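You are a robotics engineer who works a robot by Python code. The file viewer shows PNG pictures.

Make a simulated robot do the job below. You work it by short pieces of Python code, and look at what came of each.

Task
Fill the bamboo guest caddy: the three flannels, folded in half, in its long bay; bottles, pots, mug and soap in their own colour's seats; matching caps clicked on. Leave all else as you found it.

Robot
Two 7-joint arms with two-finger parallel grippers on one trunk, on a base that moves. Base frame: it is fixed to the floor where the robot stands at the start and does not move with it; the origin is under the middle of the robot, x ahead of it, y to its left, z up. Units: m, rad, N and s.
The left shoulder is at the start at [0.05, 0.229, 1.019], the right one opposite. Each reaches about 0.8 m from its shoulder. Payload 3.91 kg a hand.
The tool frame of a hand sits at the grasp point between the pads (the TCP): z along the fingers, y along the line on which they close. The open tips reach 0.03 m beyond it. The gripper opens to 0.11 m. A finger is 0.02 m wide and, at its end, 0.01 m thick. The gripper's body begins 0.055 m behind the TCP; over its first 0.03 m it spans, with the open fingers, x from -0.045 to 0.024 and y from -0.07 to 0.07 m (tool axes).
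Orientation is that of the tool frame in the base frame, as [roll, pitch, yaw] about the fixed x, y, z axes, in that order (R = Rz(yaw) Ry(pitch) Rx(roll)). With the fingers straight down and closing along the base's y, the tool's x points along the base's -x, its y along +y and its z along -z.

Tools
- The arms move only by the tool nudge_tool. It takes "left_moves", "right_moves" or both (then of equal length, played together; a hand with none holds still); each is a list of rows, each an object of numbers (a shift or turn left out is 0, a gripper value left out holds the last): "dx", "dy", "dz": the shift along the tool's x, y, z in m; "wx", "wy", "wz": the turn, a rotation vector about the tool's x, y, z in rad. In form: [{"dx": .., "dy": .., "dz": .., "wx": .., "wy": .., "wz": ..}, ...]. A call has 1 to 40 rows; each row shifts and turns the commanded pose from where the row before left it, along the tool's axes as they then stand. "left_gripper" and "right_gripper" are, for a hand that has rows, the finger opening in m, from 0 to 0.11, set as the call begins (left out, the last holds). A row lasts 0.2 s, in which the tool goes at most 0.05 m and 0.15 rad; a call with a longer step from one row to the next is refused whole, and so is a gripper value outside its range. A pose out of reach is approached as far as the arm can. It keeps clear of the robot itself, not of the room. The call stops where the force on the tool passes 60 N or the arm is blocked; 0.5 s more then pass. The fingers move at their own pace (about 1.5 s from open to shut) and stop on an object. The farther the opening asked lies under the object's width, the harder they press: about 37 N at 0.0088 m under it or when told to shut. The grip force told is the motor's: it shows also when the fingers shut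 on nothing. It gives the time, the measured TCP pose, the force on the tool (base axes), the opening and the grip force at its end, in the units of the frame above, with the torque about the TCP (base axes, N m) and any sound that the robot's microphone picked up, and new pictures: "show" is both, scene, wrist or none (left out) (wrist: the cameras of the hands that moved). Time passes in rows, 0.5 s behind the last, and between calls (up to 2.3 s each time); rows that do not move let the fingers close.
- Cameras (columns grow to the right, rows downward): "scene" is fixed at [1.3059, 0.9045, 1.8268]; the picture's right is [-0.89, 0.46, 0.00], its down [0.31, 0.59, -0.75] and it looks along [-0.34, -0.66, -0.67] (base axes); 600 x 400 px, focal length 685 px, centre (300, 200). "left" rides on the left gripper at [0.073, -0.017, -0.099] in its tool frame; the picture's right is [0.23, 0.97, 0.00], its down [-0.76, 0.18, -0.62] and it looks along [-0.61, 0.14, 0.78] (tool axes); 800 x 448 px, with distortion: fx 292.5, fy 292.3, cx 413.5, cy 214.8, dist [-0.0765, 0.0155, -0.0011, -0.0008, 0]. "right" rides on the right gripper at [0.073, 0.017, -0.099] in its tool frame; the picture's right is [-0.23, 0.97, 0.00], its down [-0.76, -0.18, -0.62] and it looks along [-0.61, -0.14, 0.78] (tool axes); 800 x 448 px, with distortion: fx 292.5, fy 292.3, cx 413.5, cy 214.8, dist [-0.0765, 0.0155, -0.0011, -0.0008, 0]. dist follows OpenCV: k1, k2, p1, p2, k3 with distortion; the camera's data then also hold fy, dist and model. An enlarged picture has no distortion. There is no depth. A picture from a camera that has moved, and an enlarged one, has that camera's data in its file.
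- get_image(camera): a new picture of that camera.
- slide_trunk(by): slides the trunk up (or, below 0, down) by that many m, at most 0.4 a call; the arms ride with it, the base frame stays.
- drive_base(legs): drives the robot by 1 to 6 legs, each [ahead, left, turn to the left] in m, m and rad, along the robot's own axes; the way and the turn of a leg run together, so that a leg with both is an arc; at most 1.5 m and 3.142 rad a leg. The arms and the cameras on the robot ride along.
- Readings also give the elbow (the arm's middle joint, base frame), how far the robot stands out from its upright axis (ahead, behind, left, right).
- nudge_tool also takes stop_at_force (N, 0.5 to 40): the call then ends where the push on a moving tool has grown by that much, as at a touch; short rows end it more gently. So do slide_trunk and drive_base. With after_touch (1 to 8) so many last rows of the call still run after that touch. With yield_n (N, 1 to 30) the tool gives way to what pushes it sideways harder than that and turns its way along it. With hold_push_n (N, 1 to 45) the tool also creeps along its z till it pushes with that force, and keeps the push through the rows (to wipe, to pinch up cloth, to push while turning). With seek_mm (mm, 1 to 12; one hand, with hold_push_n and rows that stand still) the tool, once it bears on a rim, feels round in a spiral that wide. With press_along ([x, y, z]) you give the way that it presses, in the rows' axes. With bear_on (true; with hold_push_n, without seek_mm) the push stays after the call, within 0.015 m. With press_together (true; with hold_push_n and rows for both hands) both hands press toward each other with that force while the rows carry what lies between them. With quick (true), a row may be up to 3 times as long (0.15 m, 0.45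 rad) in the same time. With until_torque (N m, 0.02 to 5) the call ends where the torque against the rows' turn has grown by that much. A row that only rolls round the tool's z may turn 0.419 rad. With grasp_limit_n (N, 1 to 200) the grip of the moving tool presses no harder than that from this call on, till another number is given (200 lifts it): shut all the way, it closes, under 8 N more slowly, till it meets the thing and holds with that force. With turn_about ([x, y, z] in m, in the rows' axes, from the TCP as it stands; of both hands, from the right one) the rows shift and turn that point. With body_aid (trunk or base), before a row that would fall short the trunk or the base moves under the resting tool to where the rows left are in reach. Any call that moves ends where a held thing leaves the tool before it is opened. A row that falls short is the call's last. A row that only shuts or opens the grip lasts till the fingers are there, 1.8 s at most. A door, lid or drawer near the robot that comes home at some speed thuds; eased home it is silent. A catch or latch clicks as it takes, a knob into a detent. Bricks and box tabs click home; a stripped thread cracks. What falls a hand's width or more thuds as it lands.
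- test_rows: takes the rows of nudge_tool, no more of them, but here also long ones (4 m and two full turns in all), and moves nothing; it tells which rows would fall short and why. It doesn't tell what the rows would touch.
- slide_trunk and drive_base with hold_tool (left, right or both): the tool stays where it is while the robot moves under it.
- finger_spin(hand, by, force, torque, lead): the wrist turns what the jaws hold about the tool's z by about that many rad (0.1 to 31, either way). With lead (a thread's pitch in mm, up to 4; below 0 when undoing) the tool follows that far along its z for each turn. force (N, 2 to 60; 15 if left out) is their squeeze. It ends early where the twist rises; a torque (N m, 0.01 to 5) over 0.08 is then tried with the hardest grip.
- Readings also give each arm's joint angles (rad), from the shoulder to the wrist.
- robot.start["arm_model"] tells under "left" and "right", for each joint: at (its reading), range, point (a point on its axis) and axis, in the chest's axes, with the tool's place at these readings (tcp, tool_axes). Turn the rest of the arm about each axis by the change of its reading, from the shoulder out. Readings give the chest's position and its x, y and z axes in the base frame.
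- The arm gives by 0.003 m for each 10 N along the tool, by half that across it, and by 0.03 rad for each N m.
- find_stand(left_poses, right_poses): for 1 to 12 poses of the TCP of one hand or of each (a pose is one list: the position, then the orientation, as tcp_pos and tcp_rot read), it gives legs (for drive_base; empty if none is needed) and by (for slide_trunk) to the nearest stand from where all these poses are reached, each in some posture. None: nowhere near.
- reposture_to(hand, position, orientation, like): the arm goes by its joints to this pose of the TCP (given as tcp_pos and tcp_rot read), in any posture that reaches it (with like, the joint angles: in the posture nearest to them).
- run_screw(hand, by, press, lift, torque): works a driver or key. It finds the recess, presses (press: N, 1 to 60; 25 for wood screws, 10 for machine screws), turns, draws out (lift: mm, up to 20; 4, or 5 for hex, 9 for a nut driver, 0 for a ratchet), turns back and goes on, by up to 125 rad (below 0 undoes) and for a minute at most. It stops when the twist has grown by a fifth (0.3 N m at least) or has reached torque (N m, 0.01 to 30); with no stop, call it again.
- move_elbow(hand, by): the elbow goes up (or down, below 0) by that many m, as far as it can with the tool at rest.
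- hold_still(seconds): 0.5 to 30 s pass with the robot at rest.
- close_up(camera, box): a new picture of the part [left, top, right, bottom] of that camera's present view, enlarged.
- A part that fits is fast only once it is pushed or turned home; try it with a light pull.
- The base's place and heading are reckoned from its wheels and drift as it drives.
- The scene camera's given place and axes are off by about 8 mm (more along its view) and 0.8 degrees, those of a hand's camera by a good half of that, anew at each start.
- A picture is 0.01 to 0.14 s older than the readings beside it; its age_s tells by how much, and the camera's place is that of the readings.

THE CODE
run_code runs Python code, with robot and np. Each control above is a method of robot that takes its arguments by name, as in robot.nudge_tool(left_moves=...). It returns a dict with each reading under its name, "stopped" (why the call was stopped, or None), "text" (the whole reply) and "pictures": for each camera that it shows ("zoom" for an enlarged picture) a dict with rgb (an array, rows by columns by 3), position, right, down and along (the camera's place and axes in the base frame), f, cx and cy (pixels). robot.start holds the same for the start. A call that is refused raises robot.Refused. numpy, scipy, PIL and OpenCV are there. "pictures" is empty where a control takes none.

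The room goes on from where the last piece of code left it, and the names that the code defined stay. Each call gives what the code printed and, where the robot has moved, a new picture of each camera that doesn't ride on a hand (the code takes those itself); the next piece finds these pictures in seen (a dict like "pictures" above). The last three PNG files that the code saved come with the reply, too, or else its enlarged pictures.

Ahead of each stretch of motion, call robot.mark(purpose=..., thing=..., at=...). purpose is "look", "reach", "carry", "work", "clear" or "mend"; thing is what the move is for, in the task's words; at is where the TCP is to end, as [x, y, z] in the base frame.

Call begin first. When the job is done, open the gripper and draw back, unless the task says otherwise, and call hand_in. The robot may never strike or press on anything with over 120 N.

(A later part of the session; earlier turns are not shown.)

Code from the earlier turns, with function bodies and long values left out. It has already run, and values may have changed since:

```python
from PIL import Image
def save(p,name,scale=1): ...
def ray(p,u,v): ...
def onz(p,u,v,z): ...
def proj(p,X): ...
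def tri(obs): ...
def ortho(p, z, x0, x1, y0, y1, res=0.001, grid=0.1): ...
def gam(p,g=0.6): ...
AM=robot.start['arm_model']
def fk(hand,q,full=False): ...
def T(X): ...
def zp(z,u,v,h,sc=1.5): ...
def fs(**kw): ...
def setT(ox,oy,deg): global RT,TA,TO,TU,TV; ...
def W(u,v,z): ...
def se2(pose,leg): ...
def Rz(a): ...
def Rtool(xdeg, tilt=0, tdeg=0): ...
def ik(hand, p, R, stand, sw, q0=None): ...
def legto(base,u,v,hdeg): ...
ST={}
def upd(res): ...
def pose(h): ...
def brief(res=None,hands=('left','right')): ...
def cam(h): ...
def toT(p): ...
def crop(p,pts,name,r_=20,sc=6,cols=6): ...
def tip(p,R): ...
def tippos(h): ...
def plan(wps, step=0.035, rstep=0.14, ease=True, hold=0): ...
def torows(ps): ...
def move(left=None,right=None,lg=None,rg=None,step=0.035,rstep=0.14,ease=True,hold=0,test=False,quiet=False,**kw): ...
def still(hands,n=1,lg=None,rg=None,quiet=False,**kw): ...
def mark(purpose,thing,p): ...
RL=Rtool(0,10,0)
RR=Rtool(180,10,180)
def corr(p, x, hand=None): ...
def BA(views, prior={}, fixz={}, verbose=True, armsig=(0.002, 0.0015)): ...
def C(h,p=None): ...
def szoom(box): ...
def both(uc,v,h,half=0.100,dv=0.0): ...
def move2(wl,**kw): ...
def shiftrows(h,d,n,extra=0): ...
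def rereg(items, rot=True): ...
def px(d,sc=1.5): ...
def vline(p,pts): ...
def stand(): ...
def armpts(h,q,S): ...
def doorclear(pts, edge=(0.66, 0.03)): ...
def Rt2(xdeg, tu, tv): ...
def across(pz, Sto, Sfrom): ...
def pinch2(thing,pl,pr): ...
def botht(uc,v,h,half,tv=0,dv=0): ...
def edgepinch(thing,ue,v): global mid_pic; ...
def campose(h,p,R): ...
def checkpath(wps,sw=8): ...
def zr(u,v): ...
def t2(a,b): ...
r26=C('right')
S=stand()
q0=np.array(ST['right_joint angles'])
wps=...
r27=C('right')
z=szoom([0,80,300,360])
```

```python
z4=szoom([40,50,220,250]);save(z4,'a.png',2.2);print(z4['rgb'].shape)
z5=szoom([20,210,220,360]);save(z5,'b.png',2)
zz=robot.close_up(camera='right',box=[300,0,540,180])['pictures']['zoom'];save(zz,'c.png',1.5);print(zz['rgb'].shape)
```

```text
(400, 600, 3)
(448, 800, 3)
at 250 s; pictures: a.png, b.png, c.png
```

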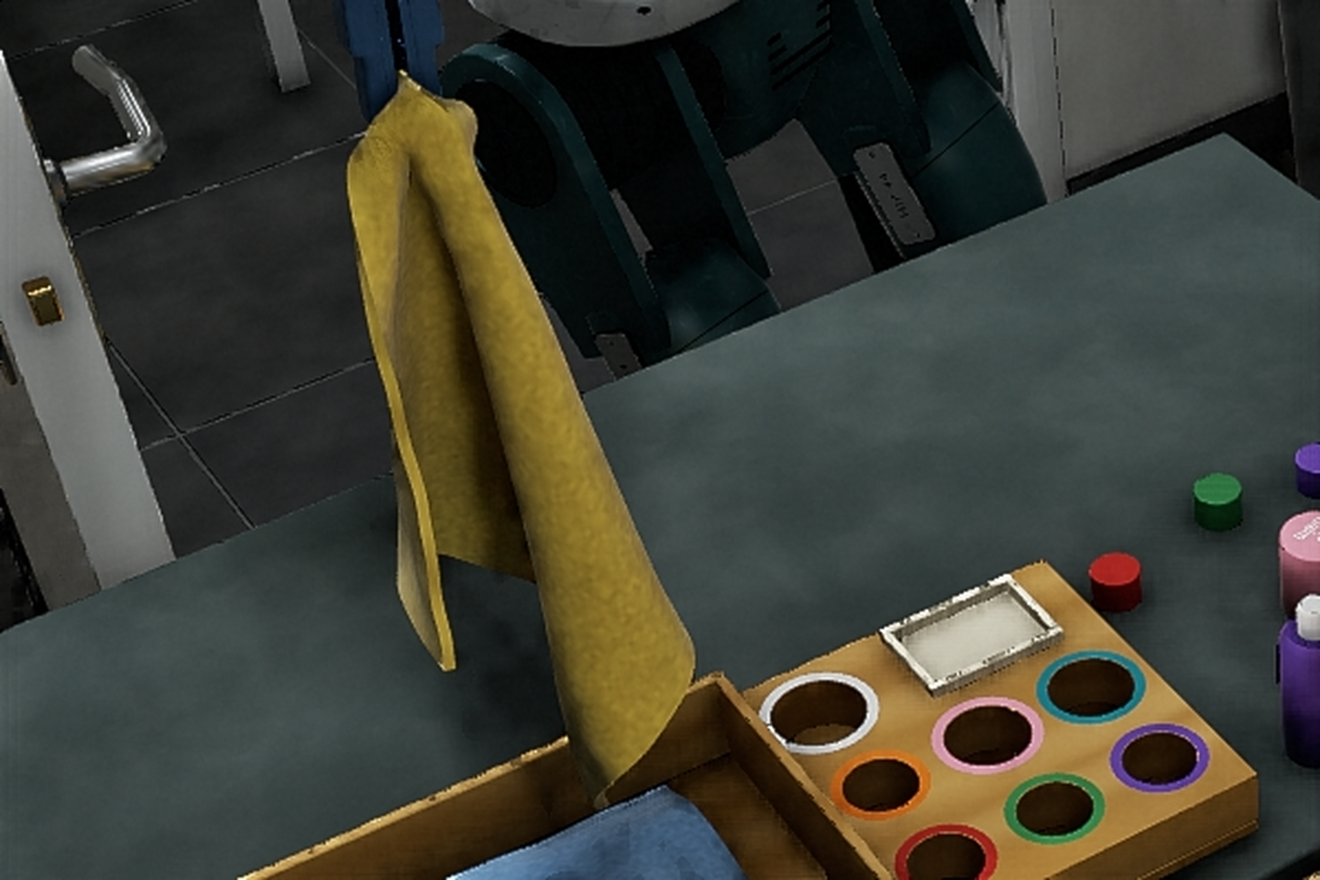

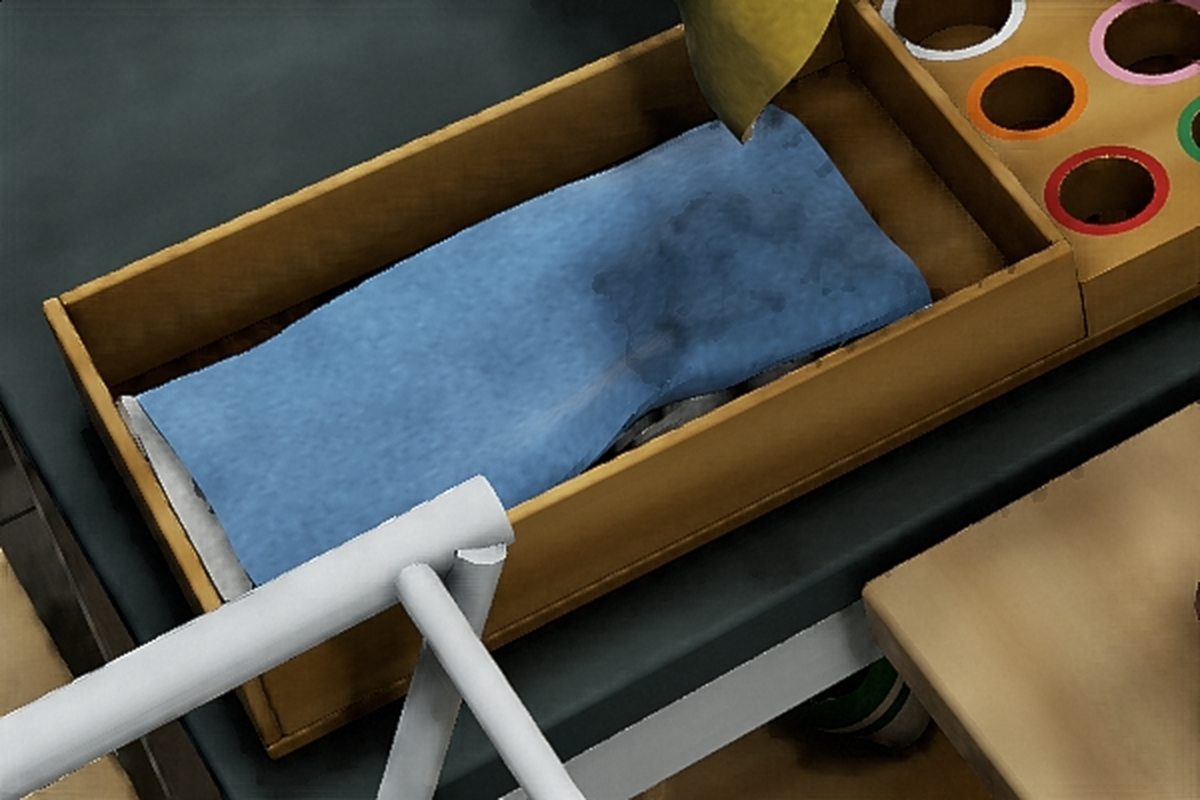

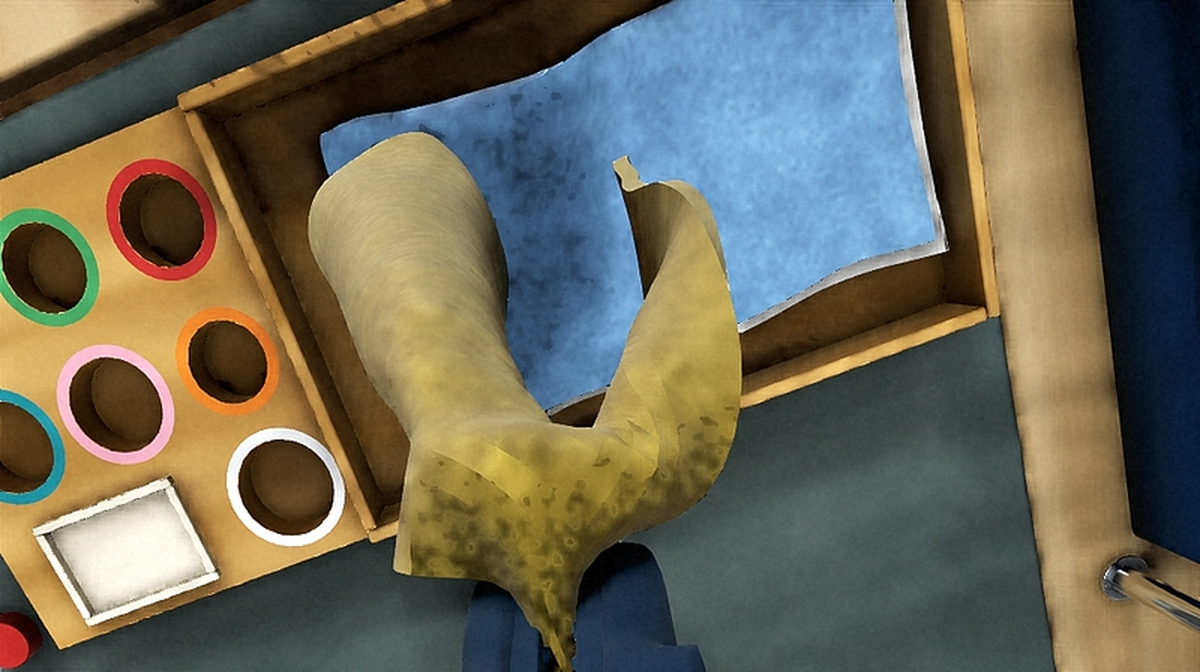

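```python
import linecache
ks=sorted([k for k in linecache.cache if k.startswith('code')],key=lambda s:int(s[4:]))
print(pose('left'),ST['left_joint angles'])
RA=Rtool(60,55,60)
print(RA.round(2))
wr=[tip((0.48,0.30,1.255),Rt2(76,3,4)),tip((0.37,0.23,1.25),Rt2(65,0,0)),tip((0.27,0.175,1.24),Rt2(55,0,0))]
pl0,Rl0=pose('left')
wl=[tip((-0.03,0.04,1.04),Rtool(np.degrees(np.arctan2(Rl0[1,0],Rl0[0,0]))*0.67+20,22,60)),tip((0.07,0.05,1.08),Rtool(np.degrees(np.arctan2(Rl0[1,0],Rl0[0,0]))*0.33+40,42,60)),tip((0.165,0.07,1.10),RA)]
print(checkpath(wr))
move(left=wl,right=wr,step=0.025,test=True)
```

```text
(array([-0.1276,  0.0328,  1.0299]), array([[ 0.6923,  0.7118,  0.1184],
       [ 0.7007, -0.7024,  0.125 ],
       [ 0.1721, -0.0035, -0.9851]])) [2.07, 0.738, -2.131, 2.07, -1.342, 1.052, 0.005]
[[ 0.29  0.87  0.41]
 [ 0.5  -0.5   0.71]
 [ 0.82 -0.   -0.57]]
[np.float64(0.137), np.float64(0.112), np.float64(0.098), np.float64(0.094), np.float64(0.098), np.float64(0.114), np.float64(0.136), np.float64(0.136)]
16 rows: every row is in reach
at 252 s; pictures: scene
```

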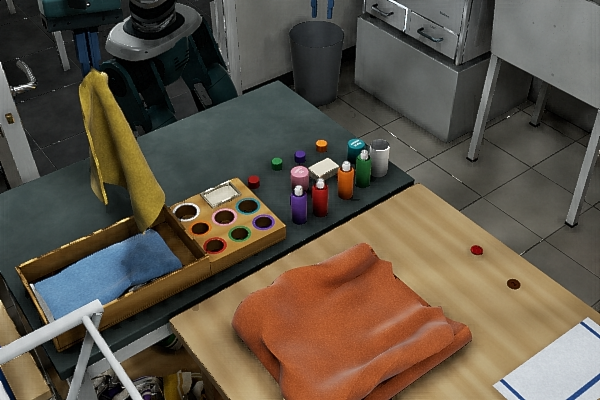

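```python
wr=[tip((0.475,0.325,1.255),Rt2(76,3,3)),tip((0.355,0.255,1.25),Rt2(65,0,0)),tip((0.27,0.175,1.24),Rt2(55,0,0))]
print(checkpath(wr))
mark('mend','yellow flannel',wr[-1][0])
move(left=wl,right=wr,step=0.025,lg=0.06)
print(doorclear(armpts('right',ST['right_joint angles'],stand()),(0.657,0.012)))
l28=C('left');save(l28,'a.png',1.5)
r28=C('right');save(r28,'c.png',1.2)
z=szoom([120,0,390,180]);save(z,'b.png',2)
```

```text
[np.float64(0.137), np.float64(0.125), np.float64(0.122), np.float64(0.116), np.float64(0.121), np.float64(0.124), np.float64(0.136), np.float64(0.136)]
stopped: None
  | left joints allow a turn about the tool's z of: [5.76, -2.443]
  | right joints allow a turn about the tool's z of: [1.396, -4.887]
  | stops so far: 2
left p [0.1528 0.0485 1.1178] x [0.286 0.497 0.819] z [ 0.411  0.709 -0.574] w 0.0599 gf 0.1 F [0.6 0.3 0.4] M [-0.15 -0.02 -0.03] 
    q [1.97, 0.15, -1.759, 2.313, -2.405, 1.04, 1.649] elbow [-0.209 -0.074  1.326]
right p [0.2704 0.1737 1.2682] x [0.567 0.823 0.007] z [ 0.005  0.005 -1.   ] w 0.003 gf 37.4 F [0.4 0.3 0.1] M [-0.04  0.06  0.07] 
    q [2.552, 0.96, -2.002, 1.787, -0.97, 1.852, 1.798] elbow [0.529 0.054 1.365]
base [ 0.1579 -0.2809] 113.0 chest z 1.209 out [0.43, 0.3, 0.32, 0.54] t 255.6
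0.13468920961808864
at 256 s; pictures: scene, a.png, c.png, b.png
```

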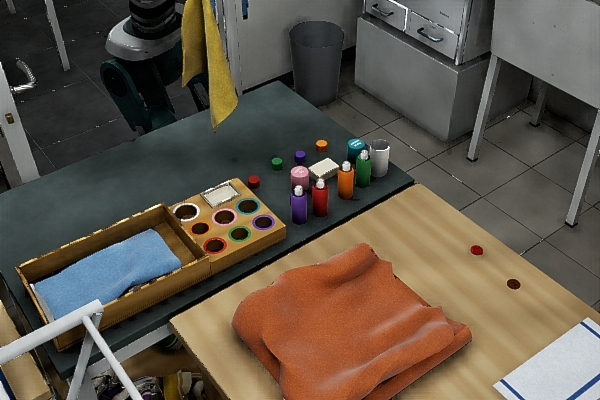

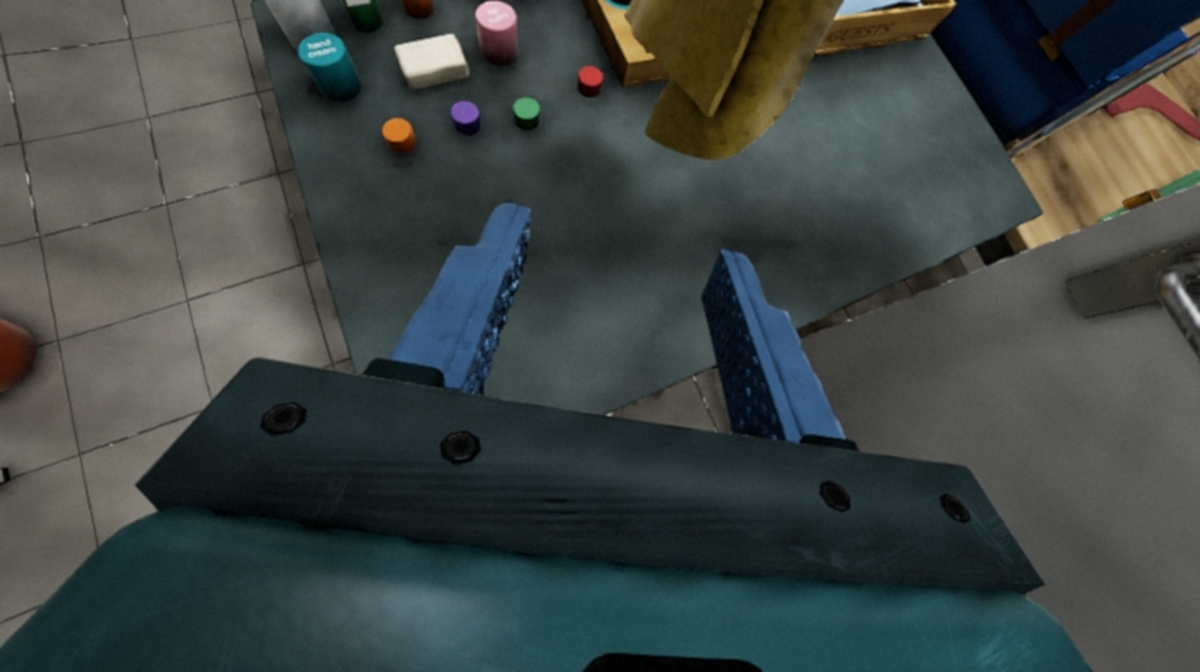

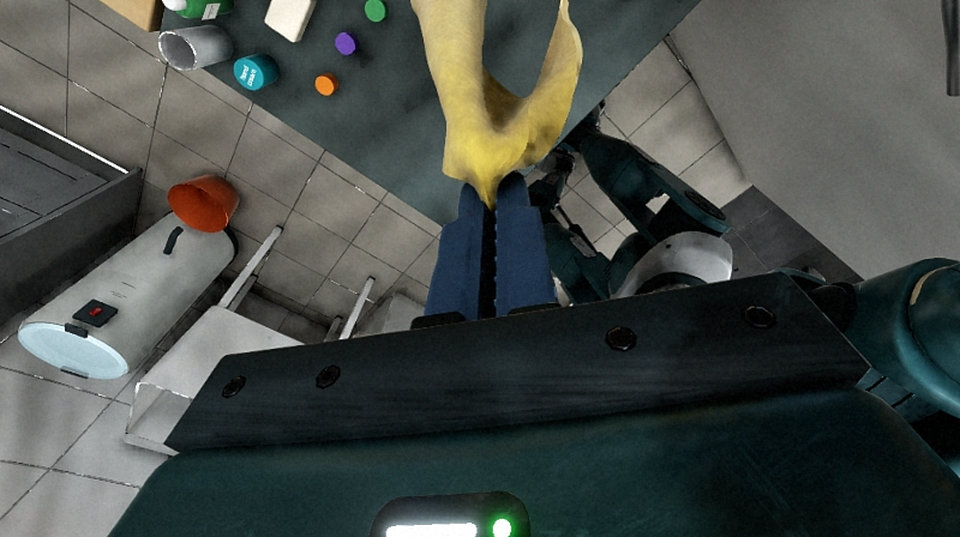

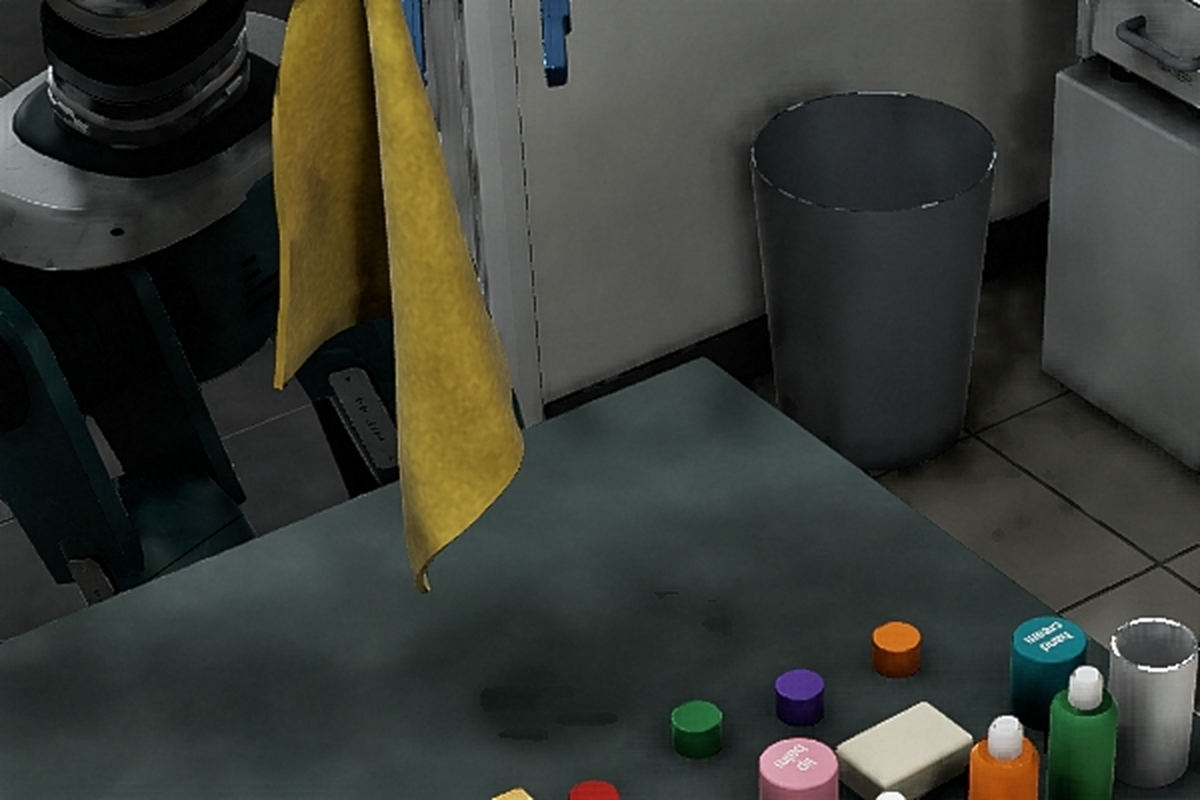

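```python
l29=C('left');r29=C('right')
zz=robot.close_up(camera='left',box=[390,0,600,118])['pictures']['zoom'];save(gam(zz,0.7),'a.png',1.5)
lz=C('left',zz)
z=szoom([150,0,300,150]);save(z,'b.png',2)
save(r29,'c.png',1.5)
o,d=ray(l29,710/1.5,115/1.5);G=tippos('right')
for s in np.arange(0.16,0.32,0.02):
    X=o+s*d;print(round(s,2),X.round(3),round(np.linalg.norm(X-G),3),(proj(z,X)*2).round(),(proj(r29,X)*1.5).round())
```

```text
0.16 [0.208 0.099 1.119] 0.155 [561. 111.] [645. 285.]
0.18 [0.219 0.108 1.105] 0.157 [553. 158.] [645. 256.]
0.2 [0.229 0.118 1.091] 0.163 [546. 205.] [645. 228.]
0.22 [0.24  0.128 1.077] 0.17 [538. 253.] [645. 201.]
0.24 [0.251 0.137 1.064] 0.179 [530. 300.] [645. 174.]
0.26 [0.262 0.147 1.05 ] 0.19 [522. 348.] [645. 147.]
0.28 [0.273 0.157 1.036] 0.203 [515. 396.] [645. 121.]
0.3 [0.284 0.166 1.023] 0.216 [507. 443.] [645.  96.]
at 259 s; pictures: a.png, b.png, c.png
```

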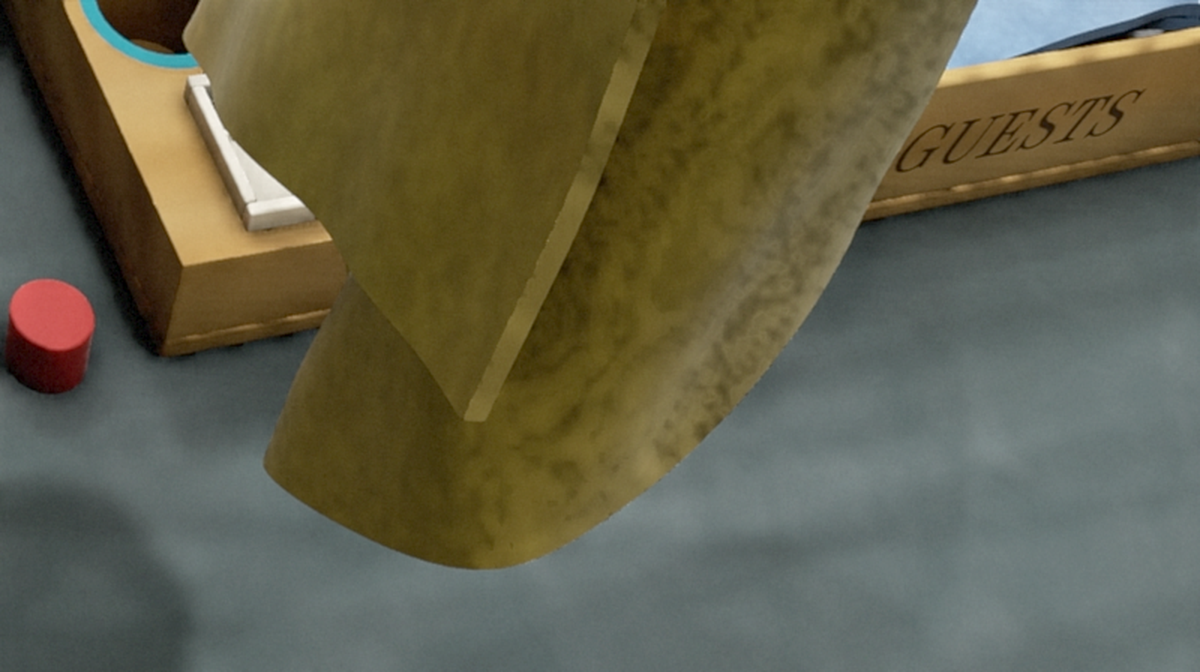

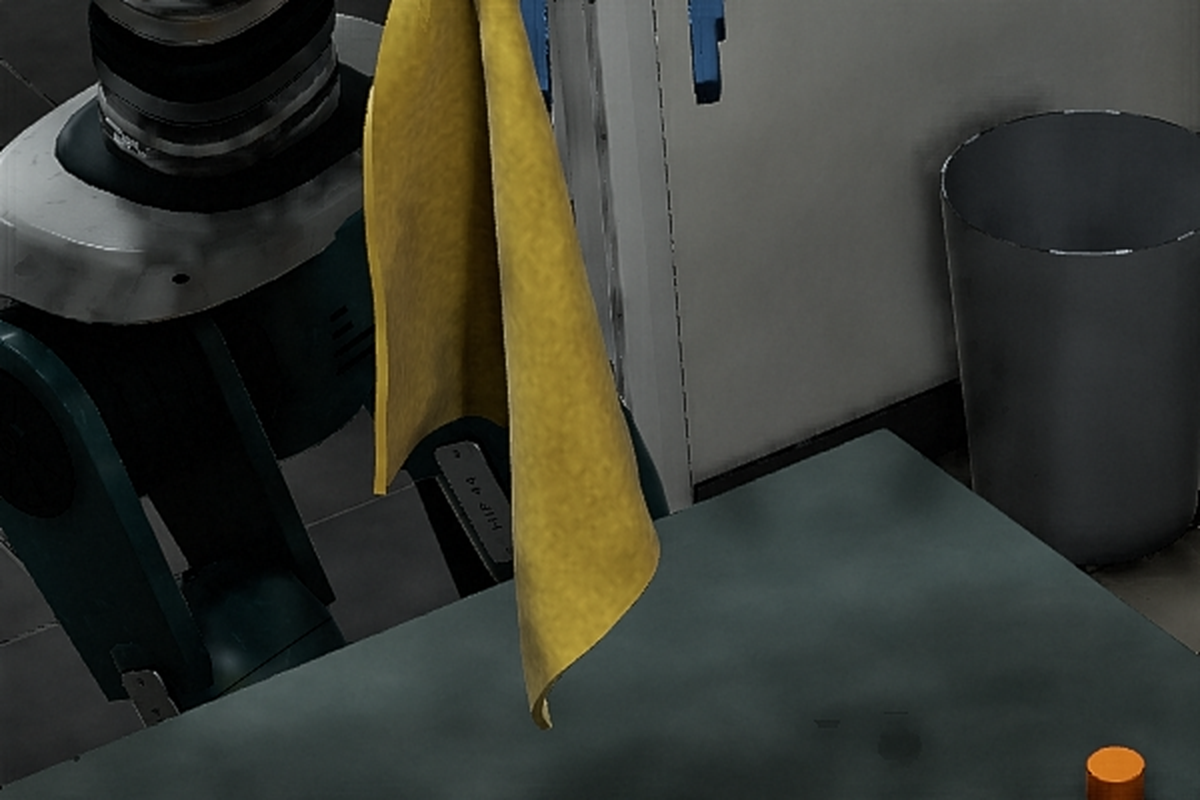

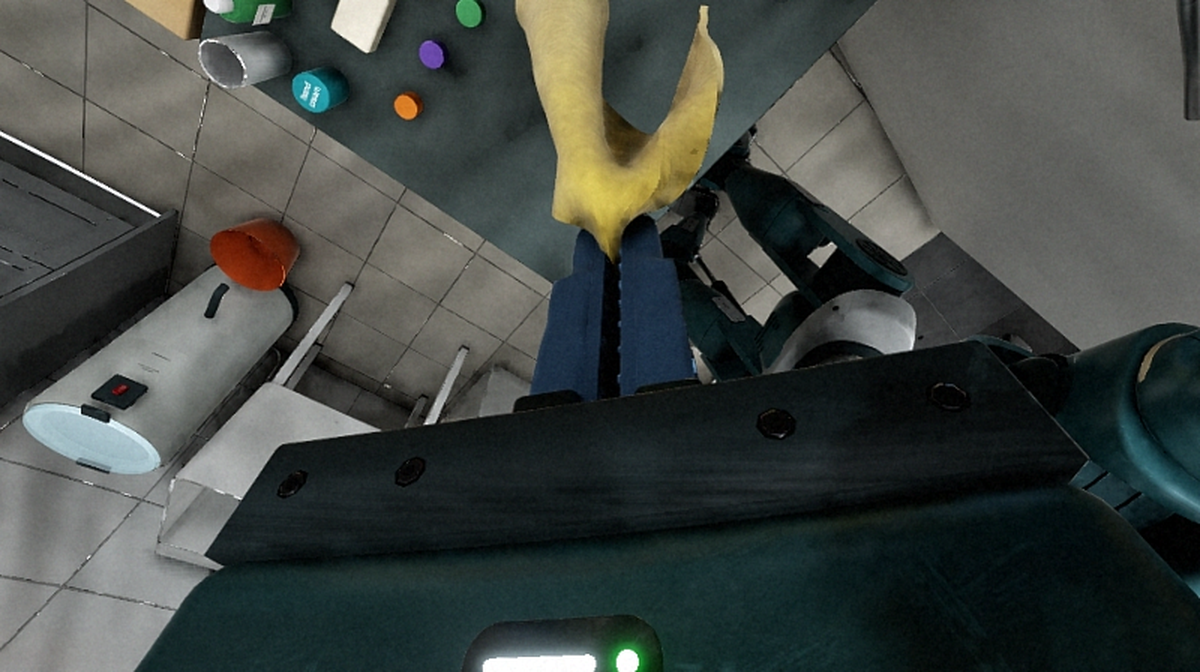

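```python
PR29=pose('right');Az=(478/1.5,419/1.5)
RA=Rtool(65,78,65)
wr=[tip((0.255,0.205,1.24),Rt2(30,0,0))]
wl=[tip((0.21,0.122,1.074),RA)]
print(checkpath(wr))
mark('mend','yellow flannel',wl[-1][0])
move(left=wl,right=wr,step=0.012,rstep=0.08,lg=0.05)
l30=C('left');save(l30,'a.png',1.5)
```

```text
[np.float64(0.135), np.float64(0.145), np.float64(0.159), np.float64(0.162)]
Traceback (most recent call last):
  File "code111", line 7, in <module>
    move(left=wl,right=wr,step=0.012,rstep=0.08,lg=0.05)
    ~~~~^^^^^^^^^^^^^^^^^^^^^^^^^^^^^^^^^^^^^^^^^^^^^^^^
  File "code17", line 33, in move
    if 'every row is in reach' not in t and not kw.pop('force',False): raise RuntimeError(t)
                                                                       ^^^^^^^^^^^^^^^^^^^^^
RuntimeError: left hand would fall short: row 6, 7 (row 6: joint 5 at its end (1 is at the shoulder); short by 0.011 m and 0.052 rad; another posture of the arm reaches the last pose; with body_aid the robot looks for a place from which the rows are in reach)
at 259 s; pictures: scene
```

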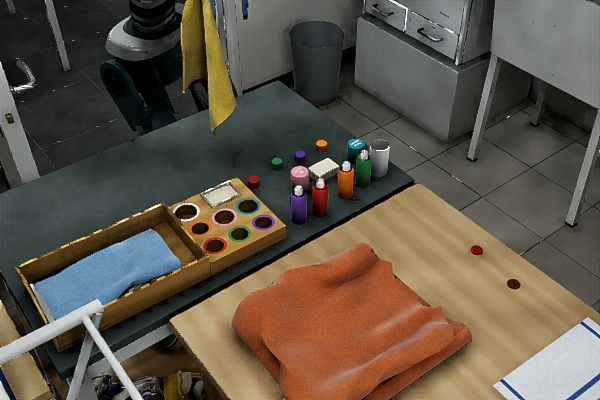

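```python
l30=C('left');save(l30,'a.png',1.5)
r30=C('right');save(r30,'c.png',1.2)
z=szoom([150,0,300,150]);save(z,'b.png',2)
```

```text
at 260 s; pictures: a.png, c.png, b.png
```

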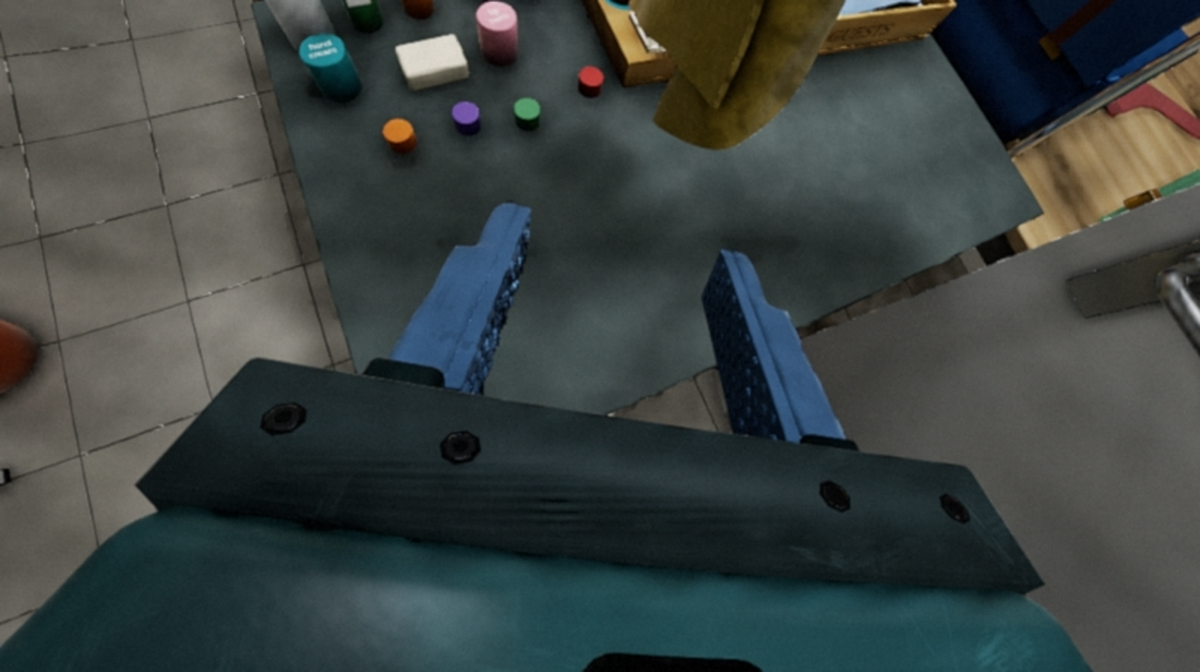

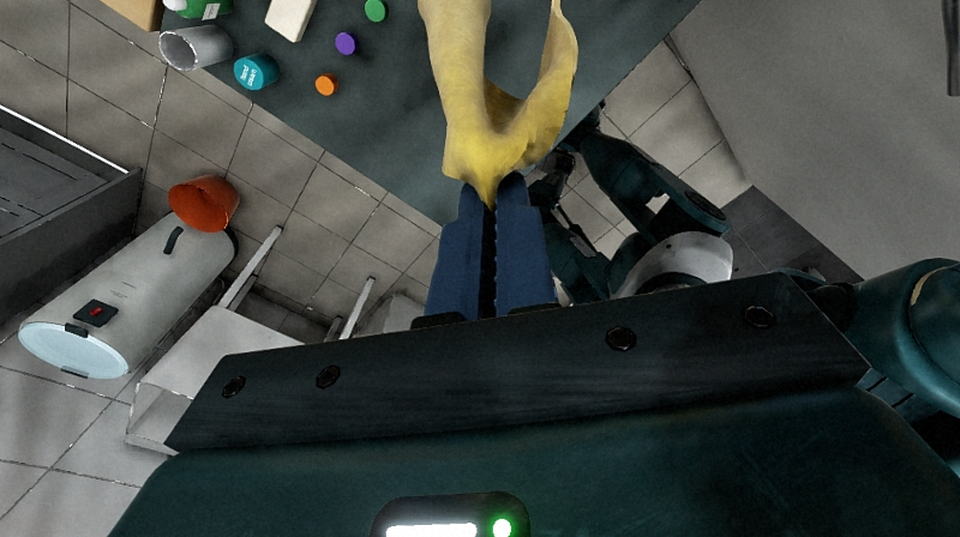

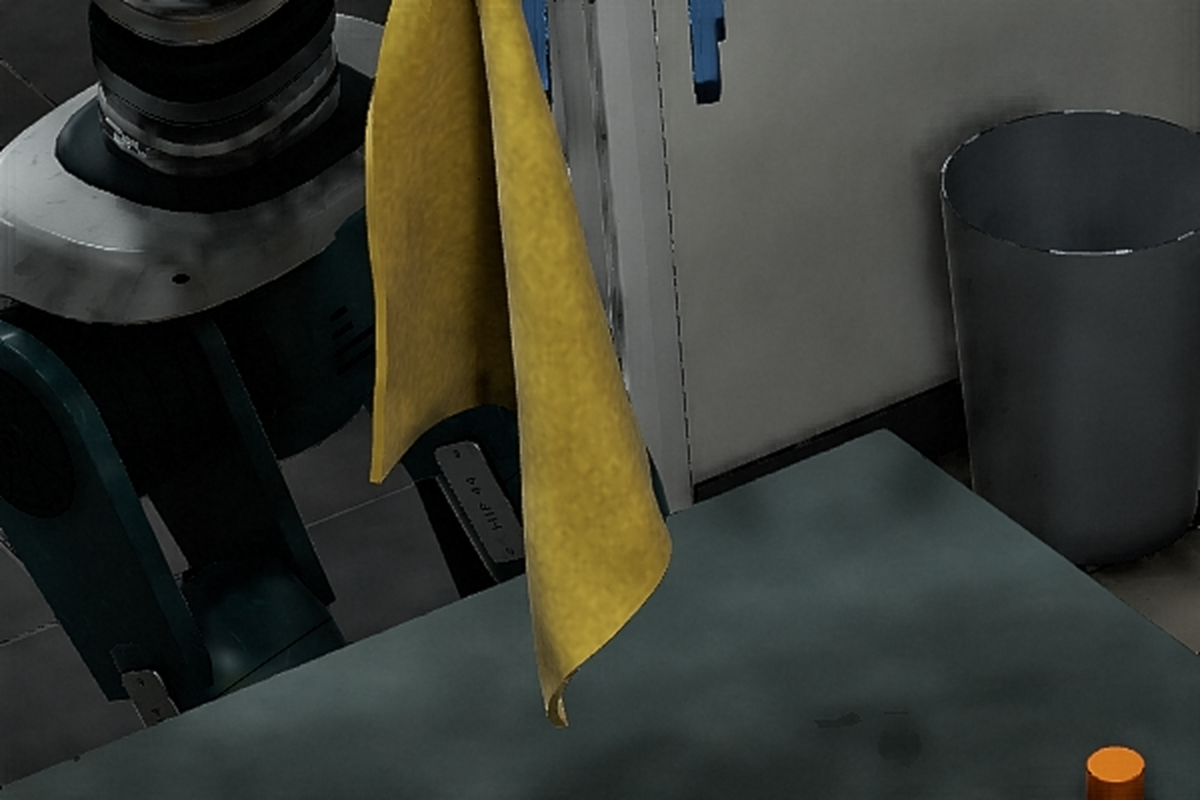

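```python
for az,tl in[(65,68),(55,70),(50,75),(45,78),(55,62),(75,65),(40,70)]:
    RA=Rtool(az,tl,az);f=RA[:,2]
    Ag=np.array([0.245,0.19,1.056])+0.02*np.array([np.cos(np.radians(az)),np.sin(np.radians(az)),0])
    print(az,tl,end=' ');move(left=[tip(Ag-0.085*f,RA),tip(Ag,RA)],step=0.02,test=True)
```

```text
65 68 10 rows: every row is in reach
55 70 10 rows: left hand would fall short: row 5, 7, 9 (row 5: joint 5 at its end (1 is at the shoulder); short by 0.005 m and 0.017 rad; another posture of the arm reaches the last pose; with body_aid the robot looks for a place from which the rows are in reach)
50 75 10 rows: every row is in reach
45 78 10 rows: every row is in reach
55 62 10 rows: every row is in reach
75 65 10 rows: every row is in reach
40 70 10 rows: every row is in reach
at 263 s; pictures: scene
```

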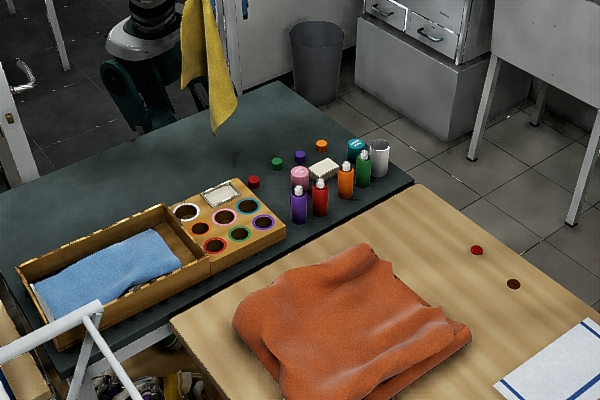

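```python
RA=Rtool(66,66,66)
wr=[tip((0.255,0.205,1.24),Rt2(30,0,0))]
wl=[tip((0.213,0.127,1.086),RA)]
mark('mend','yellow flannel',wl[-1][0])
move(left=wl,right=wr,step=0.010,rstep=0.06,lg=0.05)
```

```text
stopped: None
  | left joints allow a turn about the tool's z of: [1.571, -1.571]
  | right joints allow a turn about the tool's z of: [1.047, -5.236]
  | stops so far: 2
left p [0.2015 0.1022 1.0978] x [0.167 0.373 0.913] z [ 0.369  0.835 -0.408] w 0.05 gf 0.0 F [1.  0.1 0.5] M [-0.16 -0.01  0.06] 
    q [1.82, -0.075, -1.829, 2.094, -2.73, 1.189, 1.808] elbow [-0.149 -0.035  1.28 ]
right p [0.2554 0.2059 1.27  ] x [ 0.869  0.496 -0.002] z [-0.005  0.004 -1.   ] w 0.003 gf 36.9 F [-0.   0.4 -0.1] M [-0.05 -0.    0.07] 
    q [2.525, 0.874, -2.056, 1.651, -0.976, 1.81, 2.159] elbow [0.506 0.062 1.377]
base [ 0.1579 -0.2809] 113.0 chest z 1.2085 out [0.47, 0.3, 0.3, 0.53] t 265.1
at 265 s; pictures: scene
```

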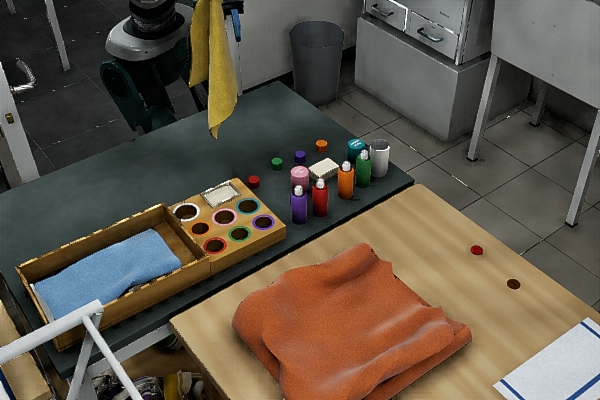

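```python
l31=C('left');save(l31,'a.png',1.5)
r31=C('right');save(r31,'c.png',1.2)
z=szoom([150,0,300,150]);save(z,'b.png',2)
```

```text
at 266 s; pictures: a.png, c.png, b.png
```

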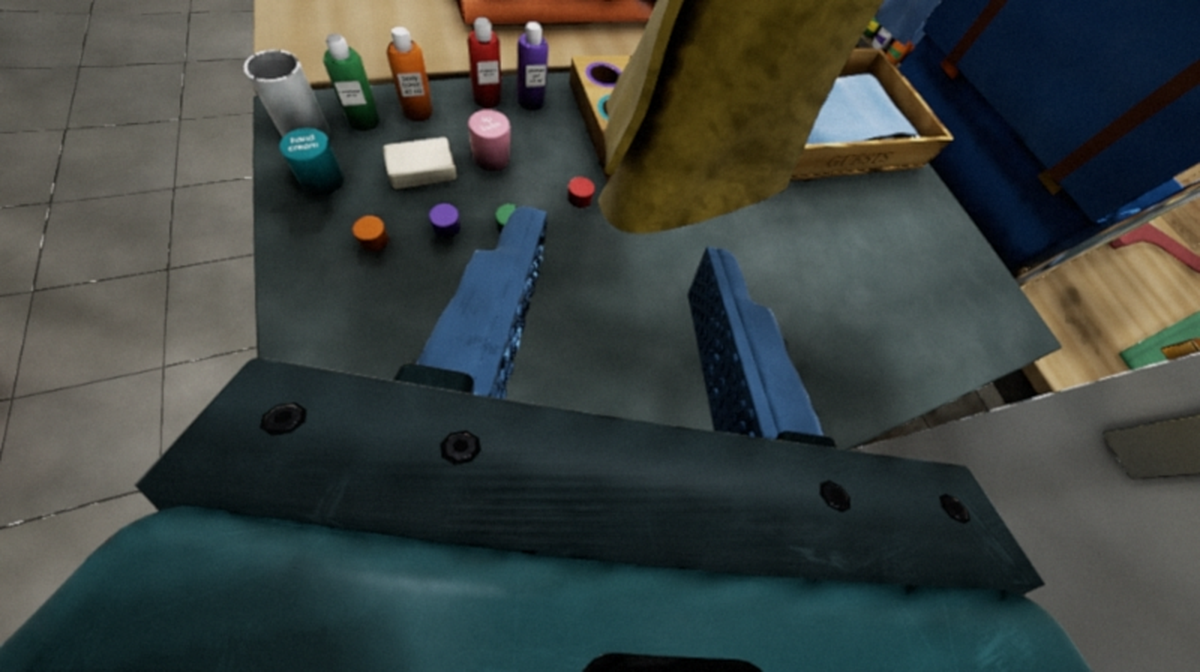

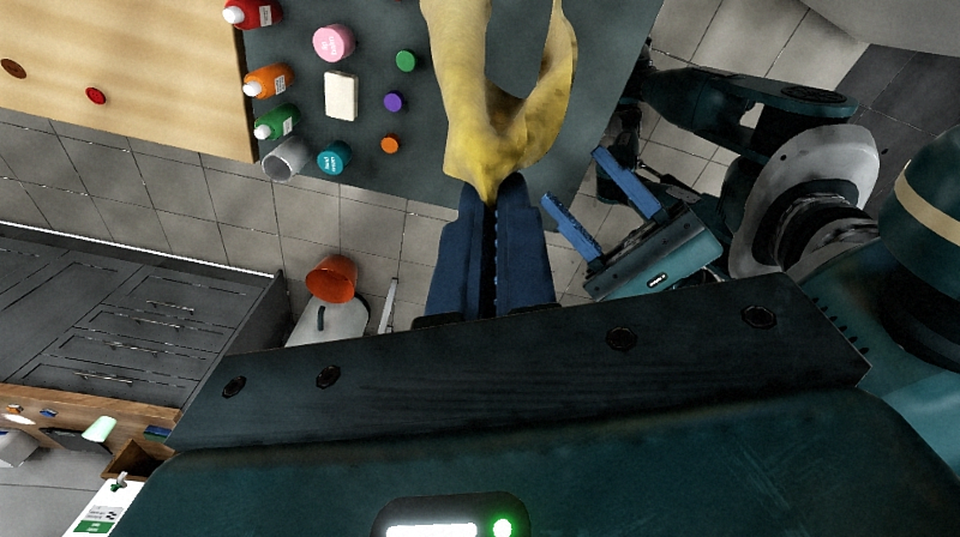

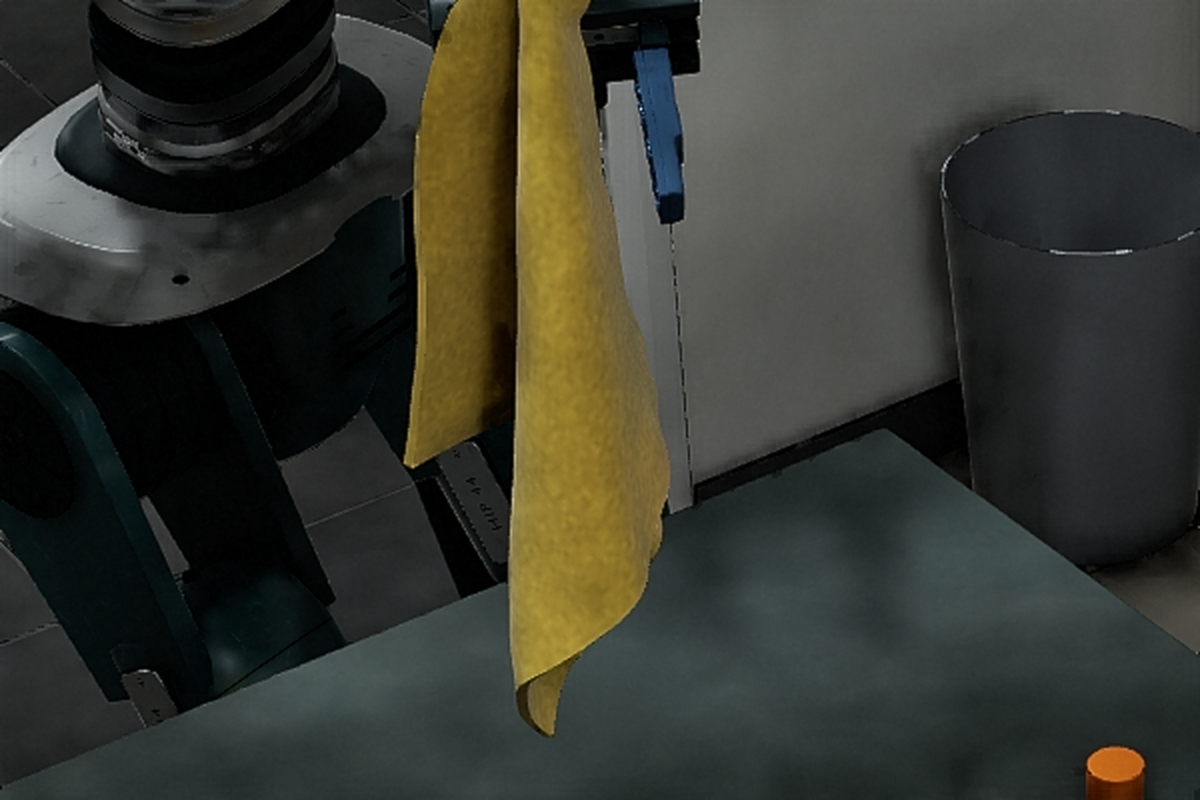

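```python
PR31=pose('right');G=tippos('right')
def carry(X): return PR31[0]+PR31[1]@PR29[1].T@(X-PR29[0])
l32=C('left')
zz=robot.close_up(camera='left',box=[350,0,560,170])['pictures']['zoom'];save(gam(zz,0.6),'a.png',1.5);lz2=C('left',zz)
for (pp,uv) in[(l29,(710/1.5,115/1.5)),(l30,(718/1.5,106/1.5))]:
  o,d=ray(pp,*uv)
  for s in np.arange(0.22,0.31,0.02):
    X=carry(o+s*d);print(round(s,2),X.round(3),round(np.linalg.norm(X-G),3),(proj(l31,X)*1.5).round(),(proj(lz2,X)*1.5).round())
o,d=ray(l31,607/1.5,172/1.5)
for s in np.arange(0.18,0.27,0.02):
    X=o+s*d;print(round(s,2),X.round(3),round(np.linalg.norm(X-G),3),(proj(z,X)*2).round(),(proj(r31,X)*1.2).round())
```

```text
0.22 [0.206 0.178 1.08 ] 0.17 [553. 152.] [269. 414.]
0.24 [0.22  0.182 1.066] 0.179 [580. 168.] [338. 456.]
0.26 [0.234 0.186 1.052] 0.19 [603. 182.] [394. 490.]
0.28 [0.248 0.19  1.038] 0.203 [622. 193.] [440. 519.]
0.3 [0.261 0.194 1.024] 0.216 [638. 203.] [480. 543.]
0.22 [0.21  0.178 1.083] 0.166 [563. 144.] [294. 396.]
0.24 [0.224 0.182 1.07 ] 0.175 [591. 161.] [363. 438.]
0.26 [0.238 0.186 1.056] 0.186 [613. 175.] [419. 473.]
0.28 [0.252 0.19  1.043] 0.198 [632. 187.] [466. 502.]
0.3 [0.266 0.194 1.029] 0.212 [649. 196.] [506. 527.]
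0.18 [0.226 0.169 1.076] 0.171 [621. 287.] [532. 140.]
0.2 [0.233 0.182 1.062] 0.181 [626. 335.] [520. 123.]
0.22 [0.239 0.195 1.048] 0.193 [631. 383.] [508. 106.]
0.24 [0.246 0.208 1.035] 0.205 [636. 431.] [496.  91.]
0.26 [0.253 0.221 1.021] 0.219 [642. 480.] [485.  75.]
at 266 s; pictures: a.png
```

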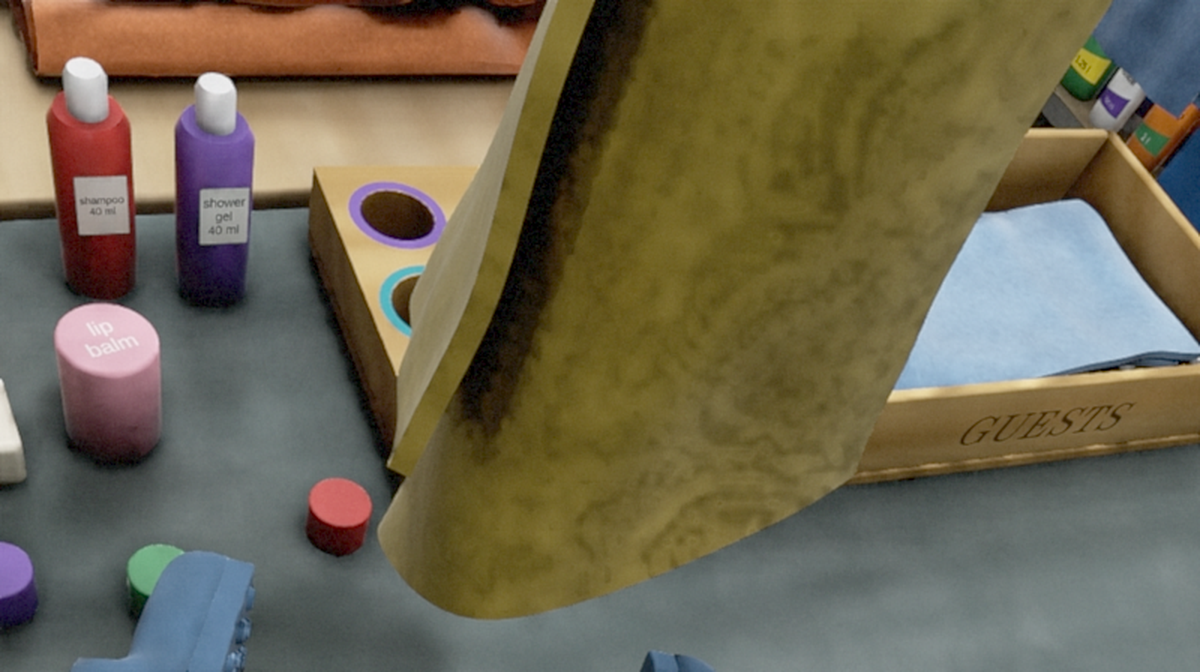

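```python
fh=np.array([np.cos(np.radians(66)),np.sin(np.radians(66)),0]);A0=np.array([0.235,0.186,1.056])
for uv in[(398,468),(440,385),(485,300),(510,190)]:
    o,d=ray(lz2,uv[0]/1.5,uv[1]/1.5);s=((A0-o)@fh)/(d@fh);print((o+s*d).round(4))
o,d=ray(lz2,440/1.5,385/1.5);E=o+d*((A0-o)@fh)/(d@fh)
E=np.array([E[0],E[1],1.074])
Tg=E+0.022*RA[:,2]-0.003*np.array([fh[1],-fh[0],0]);print(Tg)
mark('mend','yellow flannel',tip(Tg,RA)[0])
move(left=[tip(Tg-0.04*RA[:,2],RA),tip(Tg,RA)],step=0.014,lg=0.036)
l33=C('left');save(l33,'a.png',1.5)
r33=C('right');save(r33,'c.png',1.2)
z=szoom([150,0,300,150]);save(z,'b.png',2)
```

```text
[0.2339 0.1865 1.057 ]
[0.2372 0.185  1.0766]
[0.2403 0.1836 1.0936]
[0.2396 0.1839 1.1107]
[0.2427 0.2046 1.0651]
stopped: None
  | left joints allow a turn about the tool's z of: [1.047, -1.745]
  | stops so far: 2
left p [0.2318 0.1789 1.0769] x [0.163 0.369 0.915] z [ 0.369  0.837 -0.404] w 0.0359 gf 0.1 F [0.7 0.1 0.4] M [-0.16 -0.04  0.02] 
    q [1.742, -0.185, -1.868, 1.751, -2.749, 0.986, 1.728] elbow [-0.118 -0.024  1.254]
base [ 0.1579 -0.2809] 113.0 chest z 1.2085 out [0.47, 0.3, 0.3, 0.53] t 268.4
at 269 s; pictures: scene, a.png, c.png, b.png
```

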